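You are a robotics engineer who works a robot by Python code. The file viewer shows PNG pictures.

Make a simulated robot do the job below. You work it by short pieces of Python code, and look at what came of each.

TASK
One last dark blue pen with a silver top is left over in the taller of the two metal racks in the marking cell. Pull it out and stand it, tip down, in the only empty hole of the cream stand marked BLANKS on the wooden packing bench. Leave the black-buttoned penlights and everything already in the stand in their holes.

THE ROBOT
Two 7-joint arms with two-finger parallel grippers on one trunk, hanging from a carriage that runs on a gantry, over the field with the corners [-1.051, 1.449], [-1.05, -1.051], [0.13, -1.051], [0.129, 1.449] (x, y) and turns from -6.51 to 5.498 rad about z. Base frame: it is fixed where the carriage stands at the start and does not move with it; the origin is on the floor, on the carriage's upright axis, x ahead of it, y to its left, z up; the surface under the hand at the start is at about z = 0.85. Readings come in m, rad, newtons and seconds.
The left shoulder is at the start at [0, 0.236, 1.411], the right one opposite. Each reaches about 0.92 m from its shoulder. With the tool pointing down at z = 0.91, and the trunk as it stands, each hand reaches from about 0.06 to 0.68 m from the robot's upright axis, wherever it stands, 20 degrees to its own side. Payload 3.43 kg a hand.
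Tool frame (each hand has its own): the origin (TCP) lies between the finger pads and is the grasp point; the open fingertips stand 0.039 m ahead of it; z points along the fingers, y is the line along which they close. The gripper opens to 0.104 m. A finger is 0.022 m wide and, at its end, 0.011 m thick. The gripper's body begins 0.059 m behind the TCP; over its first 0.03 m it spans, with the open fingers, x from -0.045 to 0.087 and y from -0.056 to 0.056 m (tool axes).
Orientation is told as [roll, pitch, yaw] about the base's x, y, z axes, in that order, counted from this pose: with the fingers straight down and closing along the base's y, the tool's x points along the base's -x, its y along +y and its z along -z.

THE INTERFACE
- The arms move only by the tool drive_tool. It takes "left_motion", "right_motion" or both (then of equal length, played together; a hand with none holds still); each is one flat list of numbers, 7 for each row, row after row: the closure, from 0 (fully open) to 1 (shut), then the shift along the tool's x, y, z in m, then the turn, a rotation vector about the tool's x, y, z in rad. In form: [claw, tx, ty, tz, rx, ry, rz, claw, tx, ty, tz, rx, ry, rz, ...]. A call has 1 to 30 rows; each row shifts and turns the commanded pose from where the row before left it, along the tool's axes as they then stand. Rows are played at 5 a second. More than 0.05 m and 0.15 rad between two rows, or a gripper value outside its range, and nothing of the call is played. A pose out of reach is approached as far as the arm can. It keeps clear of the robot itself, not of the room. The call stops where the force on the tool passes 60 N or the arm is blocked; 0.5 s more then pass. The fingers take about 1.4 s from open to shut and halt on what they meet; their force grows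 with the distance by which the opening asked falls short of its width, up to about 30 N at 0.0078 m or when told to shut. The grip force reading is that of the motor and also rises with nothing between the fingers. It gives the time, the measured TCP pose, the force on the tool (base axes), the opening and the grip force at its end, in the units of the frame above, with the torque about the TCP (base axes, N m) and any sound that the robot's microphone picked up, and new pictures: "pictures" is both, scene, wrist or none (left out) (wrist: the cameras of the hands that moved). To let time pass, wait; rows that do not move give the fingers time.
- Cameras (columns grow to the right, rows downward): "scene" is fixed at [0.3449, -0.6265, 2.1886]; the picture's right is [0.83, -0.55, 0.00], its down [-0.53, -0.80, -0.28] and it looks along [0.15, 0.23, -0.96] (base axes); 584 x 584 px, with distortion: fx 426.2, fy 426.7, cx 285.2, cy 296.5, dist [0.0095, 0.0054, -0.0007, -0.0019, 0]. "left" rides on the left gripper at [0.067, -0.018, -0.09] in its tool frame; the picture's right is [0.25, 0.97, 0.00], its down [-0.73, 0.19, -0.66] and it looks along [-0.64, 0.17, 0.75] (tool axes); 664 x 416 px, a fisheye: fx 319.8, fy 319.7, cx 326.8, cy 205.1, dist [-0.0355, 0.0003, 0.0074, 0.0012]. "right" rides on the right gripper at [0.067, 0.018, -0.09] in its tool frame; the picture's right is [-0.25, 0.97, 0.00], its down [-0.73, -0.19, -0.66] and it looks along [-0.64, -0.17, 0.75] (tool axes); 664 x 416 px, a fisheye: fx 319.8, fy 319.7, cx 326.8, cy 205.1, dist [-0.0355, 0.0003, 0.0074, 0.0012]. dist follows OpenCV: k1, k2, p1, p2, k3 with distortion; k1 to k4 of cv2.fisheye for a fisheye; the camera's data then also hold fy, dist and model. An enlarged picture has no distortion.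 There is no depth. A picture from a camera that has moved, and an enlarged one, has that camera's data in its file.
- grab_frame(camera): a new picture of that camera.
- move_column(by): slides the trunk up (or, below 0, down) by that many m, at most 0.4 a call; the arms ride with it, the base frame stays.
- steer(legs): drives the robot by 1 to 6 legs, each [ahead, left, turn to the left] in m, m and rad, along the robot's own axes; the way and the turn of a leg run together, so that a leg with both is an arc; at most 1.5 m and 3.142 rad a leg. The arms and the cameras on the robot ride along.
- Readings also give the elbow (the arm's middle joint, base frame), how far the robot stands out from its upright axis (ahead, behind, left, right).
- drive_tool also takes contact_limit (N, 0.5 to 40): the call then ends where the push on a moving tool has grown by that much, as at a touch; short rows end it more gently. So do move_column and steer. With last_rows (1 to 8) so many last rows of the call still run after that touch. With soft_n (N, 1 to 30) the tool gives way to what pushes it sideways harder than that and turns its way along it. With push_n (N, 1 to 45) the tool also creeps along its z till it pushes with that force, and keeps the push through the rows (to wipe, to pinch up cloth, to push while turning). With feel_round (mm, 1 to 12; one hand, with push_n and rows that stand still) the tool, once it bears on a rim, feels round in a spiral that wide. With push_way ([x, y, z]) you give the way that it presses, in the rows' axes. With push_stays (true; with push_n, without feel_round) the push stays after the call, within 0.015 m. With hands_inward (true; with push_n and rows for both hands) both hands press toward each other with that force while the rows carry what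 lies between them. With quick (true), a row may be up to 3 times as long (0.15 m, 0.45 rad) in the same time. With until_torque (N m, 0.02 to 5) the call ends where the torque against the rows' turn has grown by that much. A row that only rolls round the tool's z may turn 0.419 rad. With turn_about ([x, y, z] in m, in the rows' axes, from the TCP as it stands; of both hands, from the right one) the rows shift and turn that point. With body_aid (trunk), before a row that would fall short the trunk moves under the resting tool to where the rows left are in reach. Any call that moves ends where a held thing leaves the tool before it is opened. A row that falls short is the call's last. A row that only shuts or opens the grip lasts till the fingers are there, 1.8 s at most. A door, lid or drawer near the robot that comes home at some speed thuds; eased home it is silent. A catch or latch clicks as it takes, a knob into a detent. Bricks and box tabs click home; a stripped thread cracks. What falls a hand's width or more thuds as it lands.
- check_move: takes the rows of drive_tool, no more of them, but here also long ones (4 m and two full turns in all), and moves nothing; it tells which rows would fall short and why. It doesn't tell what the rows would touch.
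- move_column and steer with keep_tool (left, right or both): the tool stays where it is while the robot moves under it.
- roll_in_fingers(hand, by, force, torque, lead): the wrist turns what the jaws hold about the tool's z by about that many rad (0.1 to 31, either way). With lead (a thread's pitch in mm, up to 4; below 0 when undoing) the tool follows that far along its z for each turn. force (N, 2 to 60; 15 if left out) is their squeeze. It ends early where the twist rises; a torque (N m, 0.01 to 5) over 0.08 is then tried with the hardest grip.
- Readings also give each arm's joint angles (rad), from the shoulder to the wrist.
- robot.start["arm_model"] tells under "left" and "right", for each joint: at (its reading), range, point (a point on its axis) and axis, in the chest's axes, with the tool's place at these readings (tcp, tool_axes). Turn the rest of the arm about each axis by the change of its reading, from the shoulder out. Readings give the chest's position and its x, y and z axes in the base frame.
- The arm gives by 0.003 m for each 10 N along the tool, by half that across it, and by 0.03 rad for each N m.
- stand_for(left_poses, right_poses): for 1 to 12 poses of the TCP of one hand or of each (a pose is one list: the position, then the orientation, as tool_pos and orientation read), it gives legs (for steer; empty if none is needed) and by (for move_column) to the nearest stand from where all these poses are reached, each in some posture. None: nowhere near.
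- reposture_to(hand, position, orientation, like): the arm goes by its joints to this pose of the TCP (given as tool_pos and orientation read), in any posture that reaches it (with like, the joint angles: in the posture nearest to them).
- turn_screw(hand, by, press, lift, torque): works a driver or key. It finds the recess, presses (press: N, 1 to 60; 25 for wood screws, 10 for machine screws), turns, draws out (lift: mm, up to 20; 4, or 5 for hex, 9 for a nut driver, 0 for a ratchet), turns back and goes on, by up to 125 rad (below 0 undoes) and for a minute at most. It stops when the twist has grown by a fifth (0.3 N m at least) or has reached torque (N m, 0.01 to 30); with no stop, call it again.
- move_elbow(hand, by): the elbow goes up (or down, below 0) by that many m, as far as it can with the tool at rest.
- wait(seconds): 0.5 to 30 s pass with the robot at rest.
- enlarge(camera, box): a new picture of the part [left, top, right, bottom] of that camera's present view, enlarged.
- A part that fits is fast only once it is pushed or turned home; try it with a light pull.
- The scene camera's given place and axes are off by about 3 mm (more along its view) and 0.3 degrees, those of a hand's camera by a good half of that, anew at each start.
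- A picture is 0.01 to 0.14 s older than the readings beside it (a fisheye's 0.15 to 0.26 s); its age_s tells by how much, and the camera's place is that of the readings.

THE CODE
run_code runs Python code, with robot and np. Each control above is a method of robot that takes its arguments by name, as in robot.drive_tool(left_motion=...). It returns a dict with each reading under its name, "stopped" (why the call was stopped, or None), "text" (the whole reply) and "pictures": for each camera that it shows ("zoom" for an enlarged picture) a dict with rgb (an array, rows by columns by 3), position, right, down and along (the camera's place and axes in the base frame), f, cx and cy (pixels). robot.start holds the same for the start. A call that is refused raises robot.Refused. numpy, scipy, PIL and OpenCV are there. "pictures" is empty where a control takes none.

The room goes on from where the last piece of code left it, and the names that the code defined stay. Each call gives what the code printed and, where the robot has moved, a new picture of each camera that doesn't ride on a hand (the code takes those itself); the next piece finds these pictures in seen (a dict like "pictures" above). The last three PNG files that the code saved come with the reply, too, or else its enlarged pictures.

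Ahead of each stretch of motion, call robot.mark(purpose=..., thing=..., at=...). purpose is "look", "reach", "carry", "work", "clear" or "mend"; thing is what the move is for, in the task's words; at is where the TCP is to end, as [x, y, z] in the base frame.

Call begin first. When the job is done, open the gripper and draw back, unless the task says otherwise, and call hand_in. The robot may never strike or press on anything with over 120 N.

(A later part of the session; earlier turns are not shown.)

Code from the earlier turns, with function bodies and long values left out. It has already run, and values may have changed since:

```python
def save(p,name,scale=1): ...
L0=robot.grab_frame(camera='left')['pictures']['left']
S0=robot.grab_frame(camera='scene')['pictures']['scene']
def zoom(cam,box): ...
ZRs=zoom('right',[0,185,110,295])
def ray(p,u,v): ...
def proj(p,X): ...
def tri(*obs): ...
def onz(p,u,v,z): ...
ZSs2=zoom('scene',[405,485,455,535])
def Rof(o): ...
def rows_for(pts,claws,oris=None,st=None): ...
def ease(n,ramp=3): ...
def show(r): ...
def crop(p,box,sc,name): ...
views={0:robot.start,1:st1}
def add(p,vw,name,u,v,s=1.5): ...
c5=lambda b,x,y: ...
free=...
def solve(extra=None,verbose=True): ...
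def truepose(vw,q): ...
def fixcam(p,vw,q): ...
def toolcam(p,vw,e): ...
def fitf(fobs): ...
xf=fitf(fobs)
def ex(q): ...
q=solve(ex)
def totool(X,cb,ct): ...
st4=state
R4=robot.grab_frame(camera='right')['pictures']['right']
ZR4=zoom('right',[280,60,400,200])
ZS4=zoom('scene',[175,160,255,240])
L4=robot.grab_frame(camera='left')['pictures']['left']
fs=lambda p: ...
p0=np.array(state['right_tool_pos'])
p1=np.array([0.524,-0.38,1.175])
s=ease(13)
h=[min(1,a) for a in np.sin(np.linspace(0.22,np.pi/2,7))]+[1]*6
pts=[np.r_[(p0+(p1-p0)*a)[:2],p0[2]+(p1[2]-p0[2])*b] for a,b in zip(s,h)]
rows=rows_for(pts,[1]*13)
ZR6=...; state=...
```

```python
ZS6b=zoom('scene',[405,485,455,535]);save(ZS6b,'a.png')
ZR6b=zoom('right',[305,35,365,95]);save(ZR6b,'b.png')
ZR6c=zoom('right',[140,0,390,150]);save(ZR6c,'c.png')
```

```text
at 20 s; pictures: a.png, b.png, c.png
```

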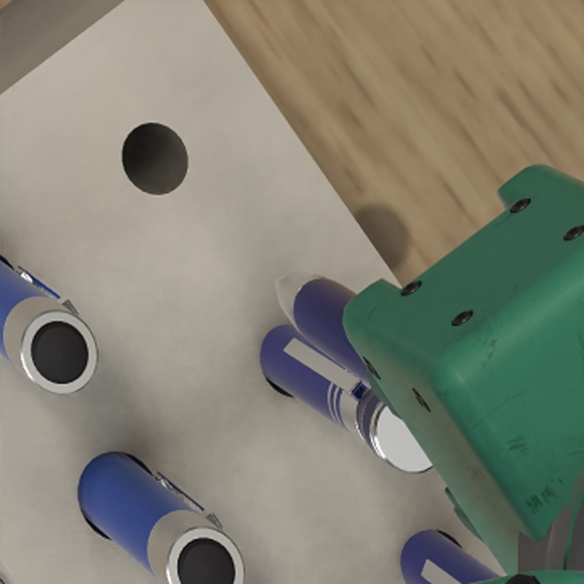

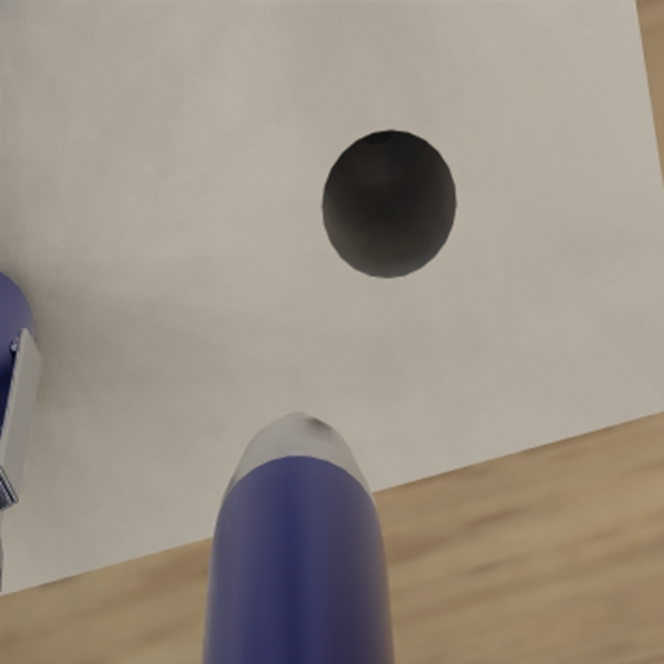

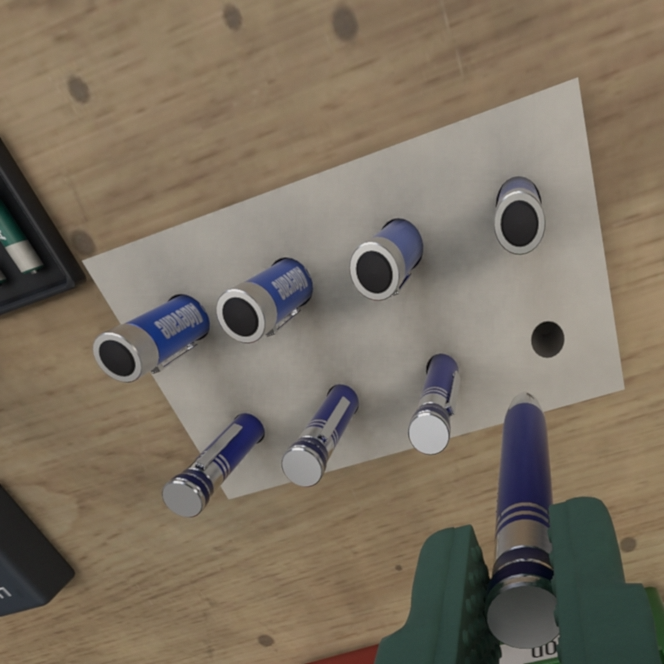

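```python
for n,(u,v) in dict(hole=(547.5,339),c1=(624.5,389),c2=(578,77),c3=(82,260),p1=(429,434),p2=(302,467),l1=(519.5,223),l2=(374,271)).items(): add(ZR6c,6,n,u,v,1.2)
add(ZR6b,6,'hole',389,203.5,2);add(ZS6b,'s','hole',155,158.5,2);add(ZSs2,'s','p1',410,434,2);add(ZS6b,'s','l1',59.5,352.5,2)
free['tip6']=[0.519,-0.995,1.042]
add(ZR6b,6,'tip6',299,425,8);add(ZS6b,'s','tip6',283,283,5)
add(ZR4,4,('h',1,0),284,18,3);add(ZR4,4,('h',1,1),58.5,85,2);add(ZR4,4,('h',2,1),146.5,338,2)
import inspect
# looser prior on the pose after the drive: add a free offset through 'extra' is not possible, so rebuild priors
_solve=solve
def solve2(loose=(6,),extra=ex):
    saved={k:views[k] for k in loose}
    for k in loose: free[('v',k)]=np.zeros(6)
    def e2(q): return np.concatenate([extra(q)]+[q[('v',k)]/np.array([0.005,0.005,0.001,0.002,0.002,0.006]) for k in loose])
    return _solve(e2)
q=solve2()
print('tip->hole',q['hole']-q['tip6'])
P6,Rr6=truepose(6,q);print('tip in tool',Rr6.T@(q['tip6']-P6),'hole-TCP',q['hole']-P6)
cb=fixcam(ZR6b,6,q);ct=toolcam(ZR6b,6,xf[:6]);print(totool(q['tip6'],cb,ct),totool(q['hole'],cb,ct))
print('hole dia',np.linalg.norm(onz(cb,322,203,q['hole'][2])-onz(cb,456,203,q['hole'][2])))
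```

```text
wc [-0.0029 -0.0009  0.0012  0.0007  0.     -0.0021] +- [0.0004 0.0004 0.0004 0.0019 0.002  0.0021]
sc [-0.0002  0.0004  0.008   0.0052  0.0029 -0.0001] +- [0.0025 0.0026 0.0037 0.0023 0.0022 0.0018]
fin [ 0.011  0.039 -0.02   0.001] +- [0.001 0.002 0.05  0.003]
rack [0.4389 0.0005 0.9626 0.0489 0.04   0.0012] +- [0.0007 0.0007 0.0008 0.0001 0.0001 0.0023]
('v', 0) [-0.0001  0.0001  0.     -0.0007  0.0003  0.0002] +- [0.0006 0.0007 0.0005 0.0017 0.0018 0.0015]
('v', 1) [ 0.0006  0.0005 -0.0001  0.0007 -0.0006  0.0006] +- [0.0005 0.0005 0.0005 0.0018 0.0017 0.0016]
('v', 2) [ 0.0003 -0.      0.0005 -0.0001 -0.0004  0.0004] +- [0.0005 0.0005 0.0006 0.002  0.0019 0.0018]
('v', 3) [-0.  0.  0.  0.  0. -0.] +- [0.0007 0.0007 0.0007 0.002  0.002  0.002 ]
('v', 4) [-0.0008 -0.0006 -0.0005 -0.0004  0.0011 -0.0006] +- [0.0006 0.0005 0.0007 0.0019 0.002  0.002 ]
('v', 5) [ 0.  0. -0.  0. -0. -0.] +- [0.0007 0.0007 0.0007 0.002  0.002  0.002 ]
('v', 6) [ 0.0001 -0.0013 -0.0002  0.0003 -0.0004  0.0004] +- [0.0017 0.003  0.0009 0.0019 0.0019 0.0035]
top [0.4879 0.0004 0.9842] +- [0.0007 0.0007 0.0009]
hole [ 0.5244 -0.9839  0.9573] +- [0.0019 0.0031 0.0021]
c1 [ 0.5543 -0.9541  0.9577] +- [0.002  0.003  0.0022]
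c2 [ 0.4447 -0.9539  0.9574] +- [0.0018 0.003  0.0021]
c3 [ 0.4448 -1.1636  0.9574] +- [0.0021 0.0041 0.0025]
c1l [ 0.5554 -0.9548  0.9031] +- [0.0022 0.0034 0.003 ]
c2l [ 0.445  -0.9539  0.9024] +- [0.002  0.0034 0.0028]
p1 [ 0.5243 -1.0314  1.0384] +- [0.002  0.0033 0.0019]
p2 [ 0.5235 -1.0812  1.0384] +- [0.002  0.0036 0.002 ]
l1 [ 0.4745 -0.9841  1.0209] +- [0.0018 0.0031 0.0019]
l2 [ 0.4745 -1.0339  1.0214] +- [0.0019 0.0033 0.002 ]
tip6 [ 0.5204 -0.9943  1.0384] +- [0.0022 0.0032 0.0045]
rms 0.2969132605615428 []
tip->hole [ 0.004   0.0104 -0.0812]
tip in tool [-0.0033  0.0034  0.1376] hole-TCP [ 0.0073  0.0141 -0.2188]
[-0.0035  0.0009  0.1373] [-0.0076  0.0111  0.2185]
hole dia 0.01501649240380279
at 20 s; pictures: none, as the robot has not moved
```

```python
ct=toolcam(ZR6,6,xf[:6]);top=onz(ct,314,589,0.0045);print('top in tool',top)
for z in(0.131,0.134,0.137): print(onz(toolcam(ZR6b,6,xf[:6]),299,425,z))
def plane(c,a,b):
    n=np.cross(ray(c,*a)[1],ray(c,*b)[1]);return n/np.linalg.norm(n)
crop(ZS4,(230,310,330,480),5,'a.png')
d=np.cross(plane(fixcam(ZS4,'s',q),(264.5,341),(295,426)),plane(fixcam(ZR4,4,q),(288,88),(286,568)));d/=d[2];print(d,Rof(st4['right_orientation']).T@-d)
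```

```text
top in tool [-0.0011 -0.0002  0.0045]
[-0.0016  0.0013  0.131 ]
[-0.0025  0.0011  0.134 ]
[-0.0034  0.0009  0.137 ]
[-0.0035 -0.0123  1.    ] [-0.0034  0.0113  1.    ]
at 20 s; pictures: a.png
```

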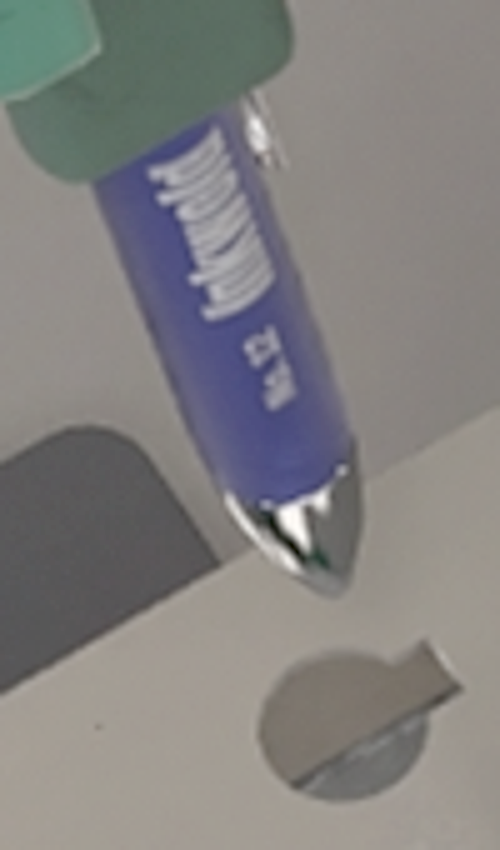

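```python
zs=np.array([0.04,0.14,0.29,0.46,0.62,0.76,0.87,0.95,1.0]);xs=np.array([0.15,0.42,0.7,0.9,1,1,1,1,1])
rows=[]
for a,b in zip(np.diff(np.r_[0,xs]),np.diff(np.r_[0,zs])): rows+=[1,float(-0.005*a),float(0.0101*a),float(0.075*b),0,0,0]
robot.mark(purpose='carry',thing='dark blue pen with a silver top',at=[0.522,-0.9866,1.101])
state=robot.drive_tool(right_motion=rows);show(state)
st7=state;views[7]=st7
ZS7=zoom('scene',[405,485,455,535]);save(ZS7,'a.png')
ZR7=zoom('right',[305,45,365,105]);save(ZR7,'b.png')
ZR7c=zoom('right',[140,0,410,190]);save(ZR7c,'c.png')
```

```text
stopped None
clock 21.7
right_tool_pos [0.5208, -0.9875, 1.1006]
right_orientation [0.002, 0.001, -0.013]
right_force [-0.4, 0.8, 0.1]
right_moment [-0.02, 0.0, 0.03]
right_opening 0.0154
right_gripper_force 29.9
right_joint angles [0.246, 0.063, 1.183, 0.634, 2.227, 2.407, 1.981]
right_elbow [0.1655, -0.8946, 1.2359]
left_tool_pos [0.6223, -0.2244, 1.1669]
robot x, y, heading [-0.0033, -0.6146, -0.01]
chest position [-0.0024, -0.6132, 1.4134]
at 22 s; pictures: scene, a.png, b.png, c.png
```

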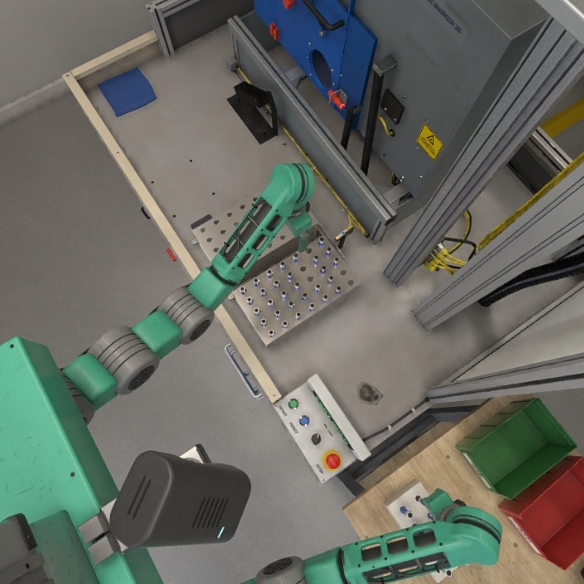

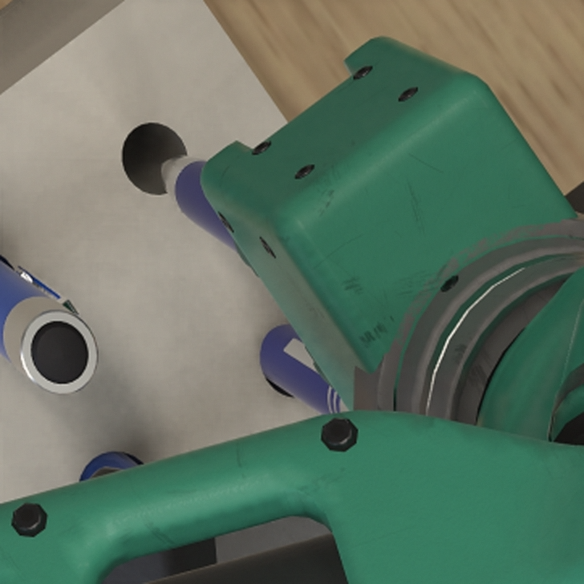

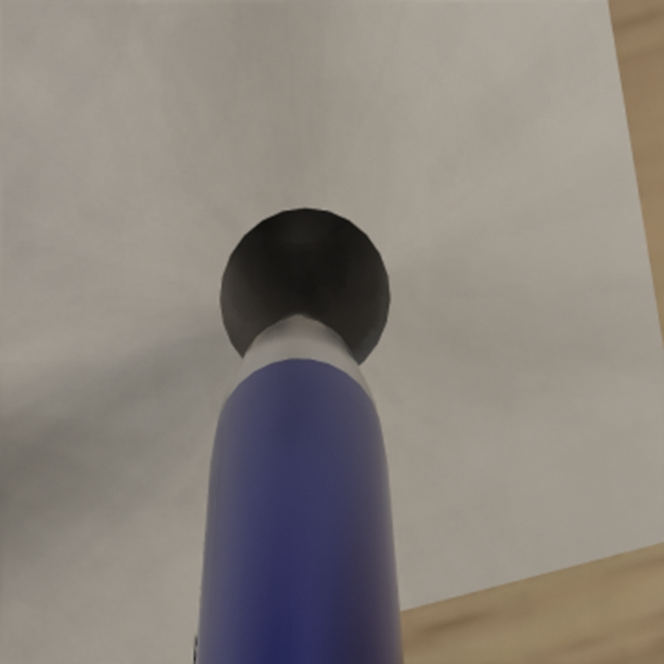

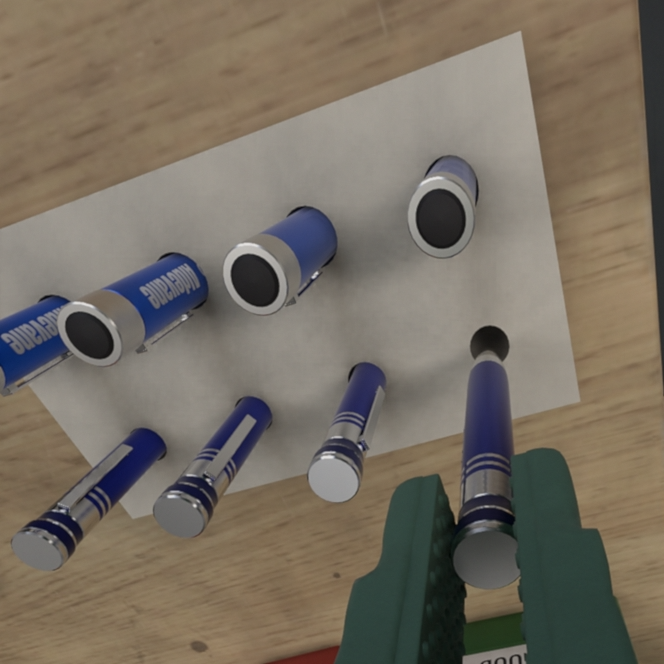

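```python
for n,(u,v) in dict(c1=(580,401),c2=(521,30),p1=(334,476),p2=(180,514),l1=(441,217),l2=(255,279)).items(): add(ZR7c,7,n,u,v,1.2)
add(ZR7,7,'hole',305,298,3)
free['tip7']=[0.524,-0.984,0.965]
add(ZR7,7,'tip7',301,326,6);add(ZS7,'s','tip7',168,167,4)
q=solve2(loose=(6,7))
print('tip->hole',q['hole']-q['tip7'])
cb=fixcam(ZR7,7,q);ct=toolcam(ZR7,7,xf[:6]);print(totool(q['tip7'],cb,ct),totool(q['hole'],cb,ct),totool(q['p1'],cb,ct))
for z in (0.960,0.963,0.966): print(onz(cb,301,326,z),onz(fixcam(ZS7,'s',q),168,167,z))
```

```text
wc [-0.0029 -0.0009  0.0012  0.0003  0.0003 -0.0019] +- [0.0004 0.0004 0.0004 0.0018 0.002  0.0021]
sc [-0.0005  0.0006  0.0086  0.0049  0.0029 -0.0002] +- [0.0025 0.0026 0.0032 0.0022 0.0022 0.0017]
fin [ 0.011  0.039 -0.02   0.001] +- [0.001 0.002 0.05  0.003]
rack [0.4389 0.0005 0.9626 0.049  0.04   0.0011] +- [0.0007 0.0007 0.0008 0.0001 0.0001 0.0022]
('v', 0) [-0.0002  0.0001 -0.0001 -0.0006  0.0004  0.0002] +- [0.0006 0.0006 0.0005 0.0016 0.0018 0.0015]
('v', 1) [ 0.0006  0.0005 -0.      0.0006 -0.0007  0.0006] +- [0.0005 0.0005 0.0005 0.0018 0.0017 0.0016]
('v', 2) [ 0.0003 -0.      0.0005 -0.0001 -0.0004  0.0004] +- [0.0005 0.0005 0.0006 0.002  0.0019 0.0018]
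('v', 3) [-0. -0. -0. -0.  0.  0.] +- [0.0007 0.0007 0.0007 0.002  0.002  0.002 ]
('v', 4) [-0.0007 -0.0006 -0.0005 -0.0005  0.0011 -0.0006] +- [0.0006 0.0005 0.0007 0.0019 0.002  0.002 ]
('v', 5) [-0.  0.  0.  0. -0.  0.] +- [0.0007 0.0007 0.0007 0.002  0.002  0.002 ]
('v', 6) [-0.     -0.0019 -0.0003  0.0003 -0.0009  0.0003] +- [0.0016 0.0025 0.0008 0.0019 0.0019 0.0032]
('v', 7) [0.0011 0.0011 0.0002 0.0001 0.0006 0.0007] +- [0.0016 0.0025 0.0008 0.0019 0.0019 0.0036]
top [0.4879 0.0004 0.9842] +- [0.0007 0.0007 0.0009]
hole [ 0.5245 -0.9845  0.9568] +- [0.0018 0.0027 0.0017]
c1 [ 0.5544 -0.9546  0.9571] +- [0.0019 0.0026 0.0018]
c2 [ 0.4445 -0.9545  0.9567] +- [0.0017 0.0026 0.0018]
c3 [ 0.4447 -1.1645  0.9566] +- [0.002  0.0035 0.0022]
c1l [ 0.5554 -0.9554  0.9024] +- [0.0021 0.003  0.0027]
c2l [ 0.4449 -0.9544  0.9017] +- [0.0019 0.003  0.0025]
p1 [ 0.5243 -1.032   1.0374] +- [0.0018 0.0028 0.0016]
p2 [ 0.5235 -1.0821  1.0376] +- [0.0019 0.0031 0.0016]
l1 [ 0.4745 -0.9846  1.0203] +- [0.0017 0.0026 0.0016]
l2 [ 0.4745 -1.0346  1.0208] +- [0.0018 0.0029 0.0017]
tip6 [ 0.5204 -0.9949  1.0378] +- [0.0021 0.0028 0.0044]
tip7 [ 0.5245 -0.985   0.9648] +- [0.0021 0.0027 0.0039]
rms 0.3053091478076297 []
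tip->hole [-0.      0.0005 -0.008 ]
[-0.003   0.001   0.1359] [-0.003   0.0015  0.1439] [-0.003  -0.0459  0.0632]
[ 0.5259 -0.9853  0.96  ] [ 0.5253 -0.9864  0.96  ]
[ 0.525  -0.9851  0.963 ] [ 0.5248 -0.9855  0.963 ]
[ 0.5241 -0.9849  0.966 ] [ 0.5244 -0.9846  0.966 ]
at 22 s; pictures: none, as the robot has not moved
```

```python
robot.mark(purpose='carry',thing='dark blue pen with a silver top',at=[0.521,-0.987,1.041])
steps=[0.003,0.004]+[0.005]*9+[0.003,0.002,0.0015,0.001,0.001,0.001]
print(sum(steps))
rows=[]
for i,d in enumerate(steps): rows+=[1,-0.0001 if 2<=i<7 else 0,0.0002 if i<4 else 0,d,0,0,0]
state=robot.drive_tool(right_motion=rows,contact_limit=4);show(state);print(state['text'])
st8=state
ZS8=zoom('scene',[395,474,505,584]);save(ZS8,'a.png')
ZR8=zoom('right',[280,70,400,200]);save(ZR8,'b.png')
ZR8c=zoom('right',[140,0,410,210]);save(ZR8c,'c.png')
```

```text
0.0615
stopped stopped in row 17 (right hand): the force on the tool changed by as much as was asked; the commanded pose now lies on the row's line, as far along as the tool got
clock 25.9
right_tool_pos [0.5237, -0.9853, 1.0424]
right_orientation [-0.002, -0.002, -0.012]
right_force [1.8, -0.8, -0.1]
right_moment [-0.06, -0.06, 0.02]
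right_opening 0.0154
right_gripper_force 30.2
right_joint angles [0.241, 0.056, 1.038, 0.7, 2.334, 2.25, 2.093]
right_elbow [0.1599, -0.8904, 1.2116]
left_tool_pos [0.6224, -0.2245, 1.1669]
robot x, y, heading [-0.0033, -0.6146, -0.01]
chest position [-0.0023, -0.6133, 1.4134]
clock: 25.9
left_tool_pos: [0.6224, -0.2245, 1.1669]
left_orientation: [0.0, 0.001, -0.01]
left_force: [0.9, 0.2, -0.1]
left_moment: [-0.01, 0.01, -0.02]
left_opening: 0.1037
left_gripper_force: 0.0
left_joint angles: [0.25, 1.005, -0.119, 1.133, 1.977, 2.717, 1.726]
left_elbow: [0.2749, -0.3086, 1.2534]
right_tool_pos: [0.5237, -0.9853, 1.0424]
right_orientation: [-0.002, -0.002, -0.012]
right_force: [1.8, -0.8, -0.1]
right_moment: [-0.06, -0.06, 0.02]
right_opening: 0.0154
right_gripper_force: 30.2
right_joint angles: [0.241, 0.056, 1.038, 0.7, 2.334, 2.25, 2.093]
right_elbow: [0.1599, -0.8904, 1.2116]
right joints allow a turn about the tool's z of: [1.047, -5.236]
trunk travel left (down, up): [-0.426, 0.214]
robot x, y, heading: [-0.0033, -0.6146, -0.01]
stands out: [0.675, 0.094, 0.46, 0.427]
chest position: [-0.0023, -0.6133, 1.4134]
chest axes: [[0.9999, -0.0112, 0.0001], [0.0112, 0.9999, -0.0001], [-0.0001, 0.0001, 1.0]]
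stopped in row 17 (right hand): the force on the tool changed by as much as was asked; the commanded pose now lies on the row's line, as far along as the tool got
at 26 s; pictures: scene, a.png, b.png, c.png
```

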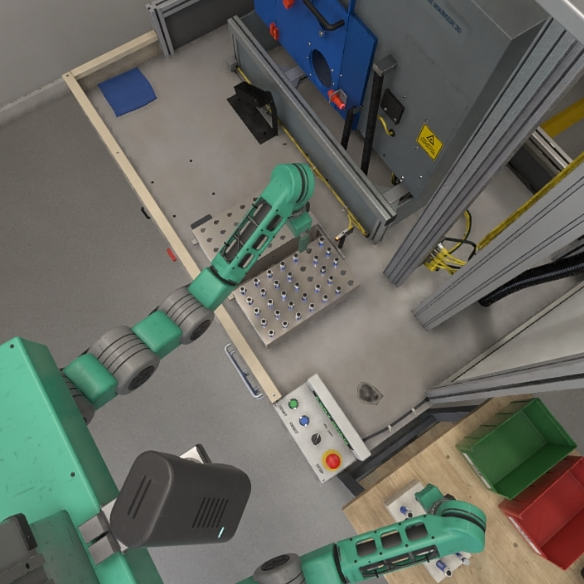

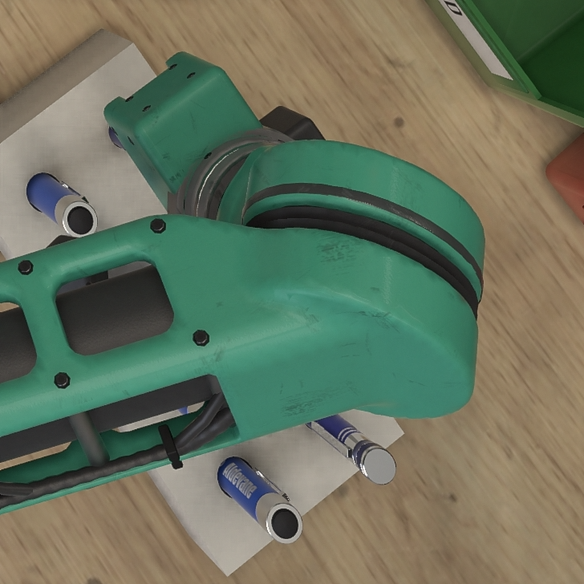

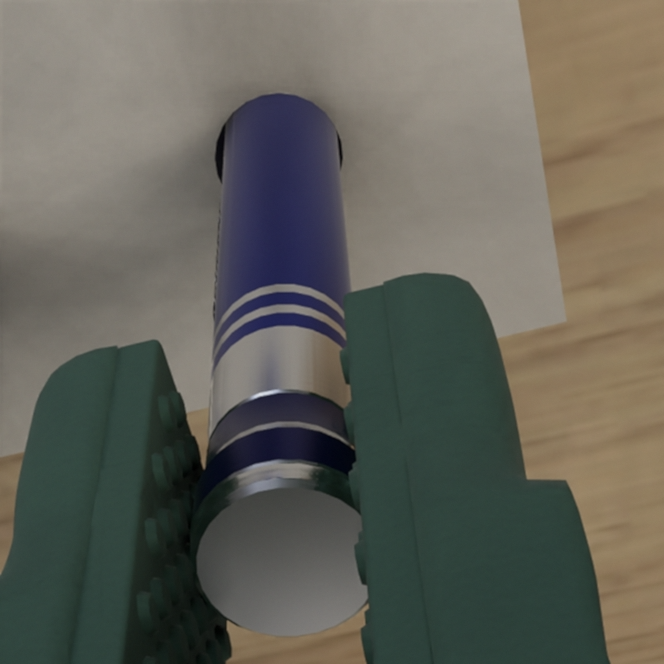

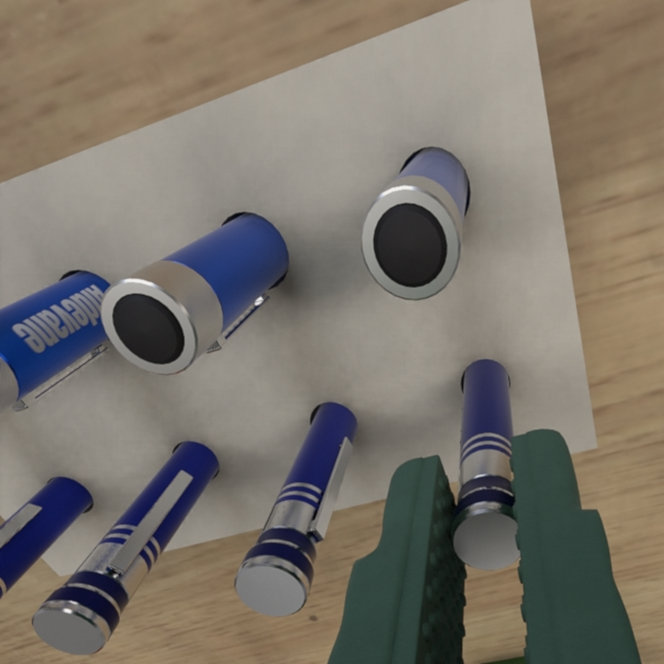

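```python
robot.mark(purpose='clear',thing='dark blue pen with a silver top',at=[0.464,-0.945,1.19])
rows=[0.72,0,0,0,0,0,0]
for c,x,y,z in [(0.72,0,0,-0.006),(0.72,0,0,-0.014),(0.72,0,0,-0.022),(0.66,0.005,0.003,-0.026),(0.5,0.012,0.008,-0.026),(0.34,0.015,0.01,-0.022),(0.18,0.014,0.01,-0.017),(0.03,0.01,0.006,-0.01),(0,0.004,0.003,-0.004)]: rows+=[c,x,y,z,0,0,0]
c=robot.check_move(right_motion=rows);print(c['text'])
state=robot.drive_tool(right_motion=rows);show(state)
st9=state;views[9]=st9
ZS9=zoom('scene',[370,464,490,584]);save(ZS9,'a.png')
ZR9=zoom('right',[130,10,370,210]);save(ZR9,'b.png')
ZS9b=zoom('scene',[180,165,370,355]);save(ZS9b,'c.png')
```

```text
every row is in reach
stopped None
clock 29.0
right_tool_pos [0.4628, -0.9446, 1.1911]
right_orientation [-0.002, -0.002, -0.012]
right_force [0.4, -0.3, 0.7]
right_moment [-0.02, 0.02, 0.0]
right_opening 0.1036
right_gripper_force 0.0
right_joint angles [0.188, -0.241, 1.642, 0.651, 1.871, 2.833, 1.686]
right_elbow [0.1176, -0.8737, 1.2629]
left_tool_pos [0.6224, -0.2244, 1.1671]
robot x, y, heading [-0.0033, -0.6146, -0.01]
chest position [-0.0034, -0.6122, 1.4096]
at 29 s; pictures: scene, a.png, b.png, c.png
```

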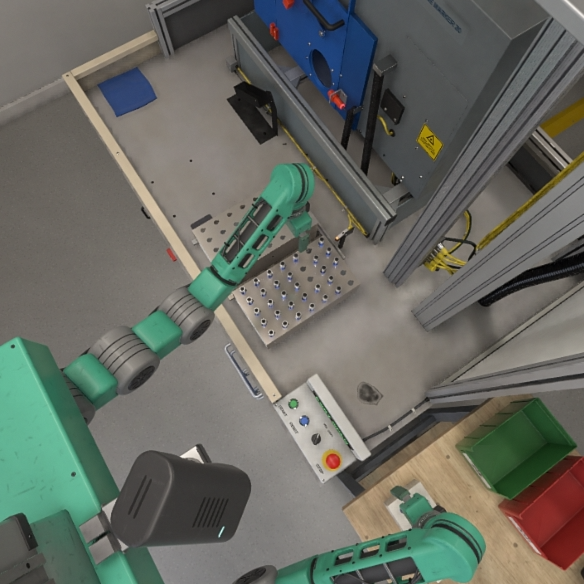

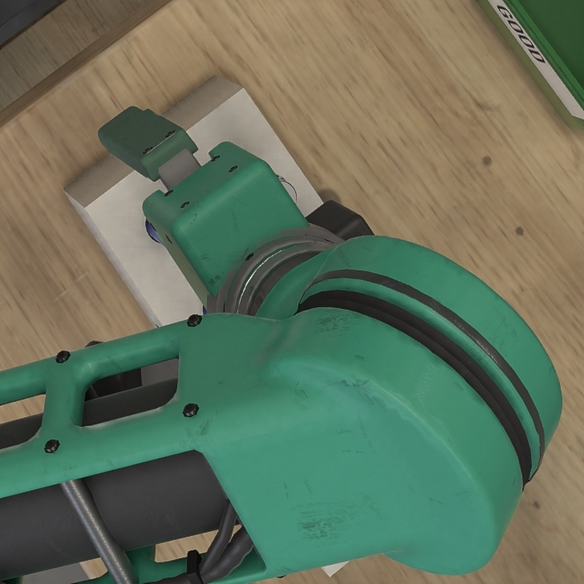

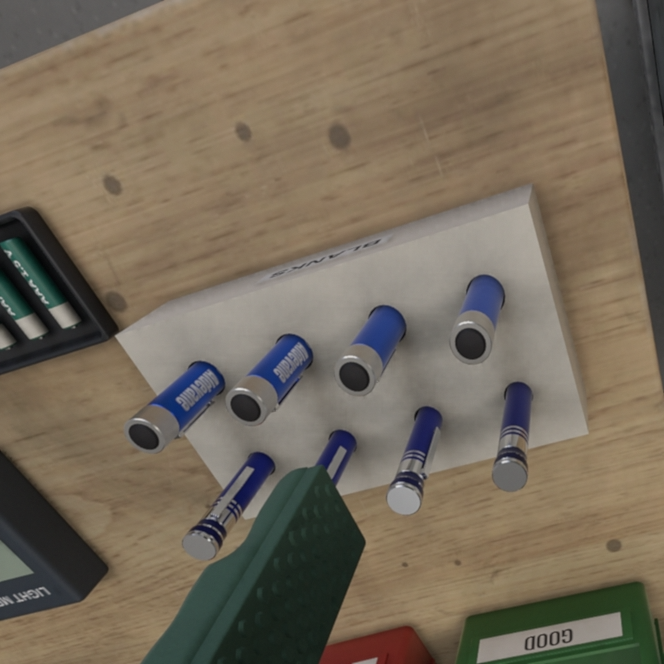

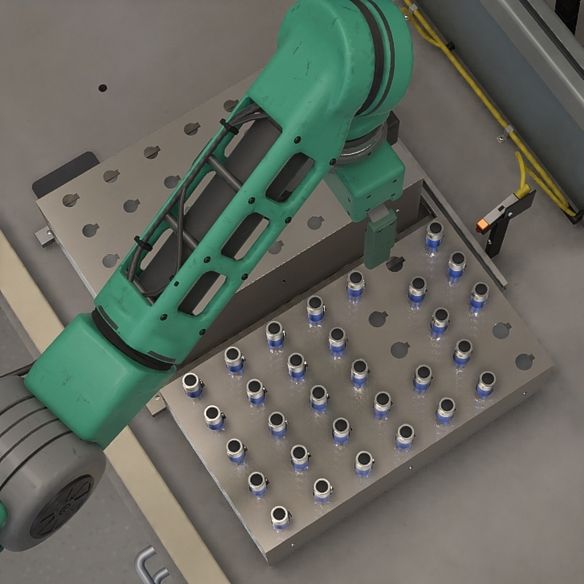

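Request:
hand_in()

```text
Handed in.
```

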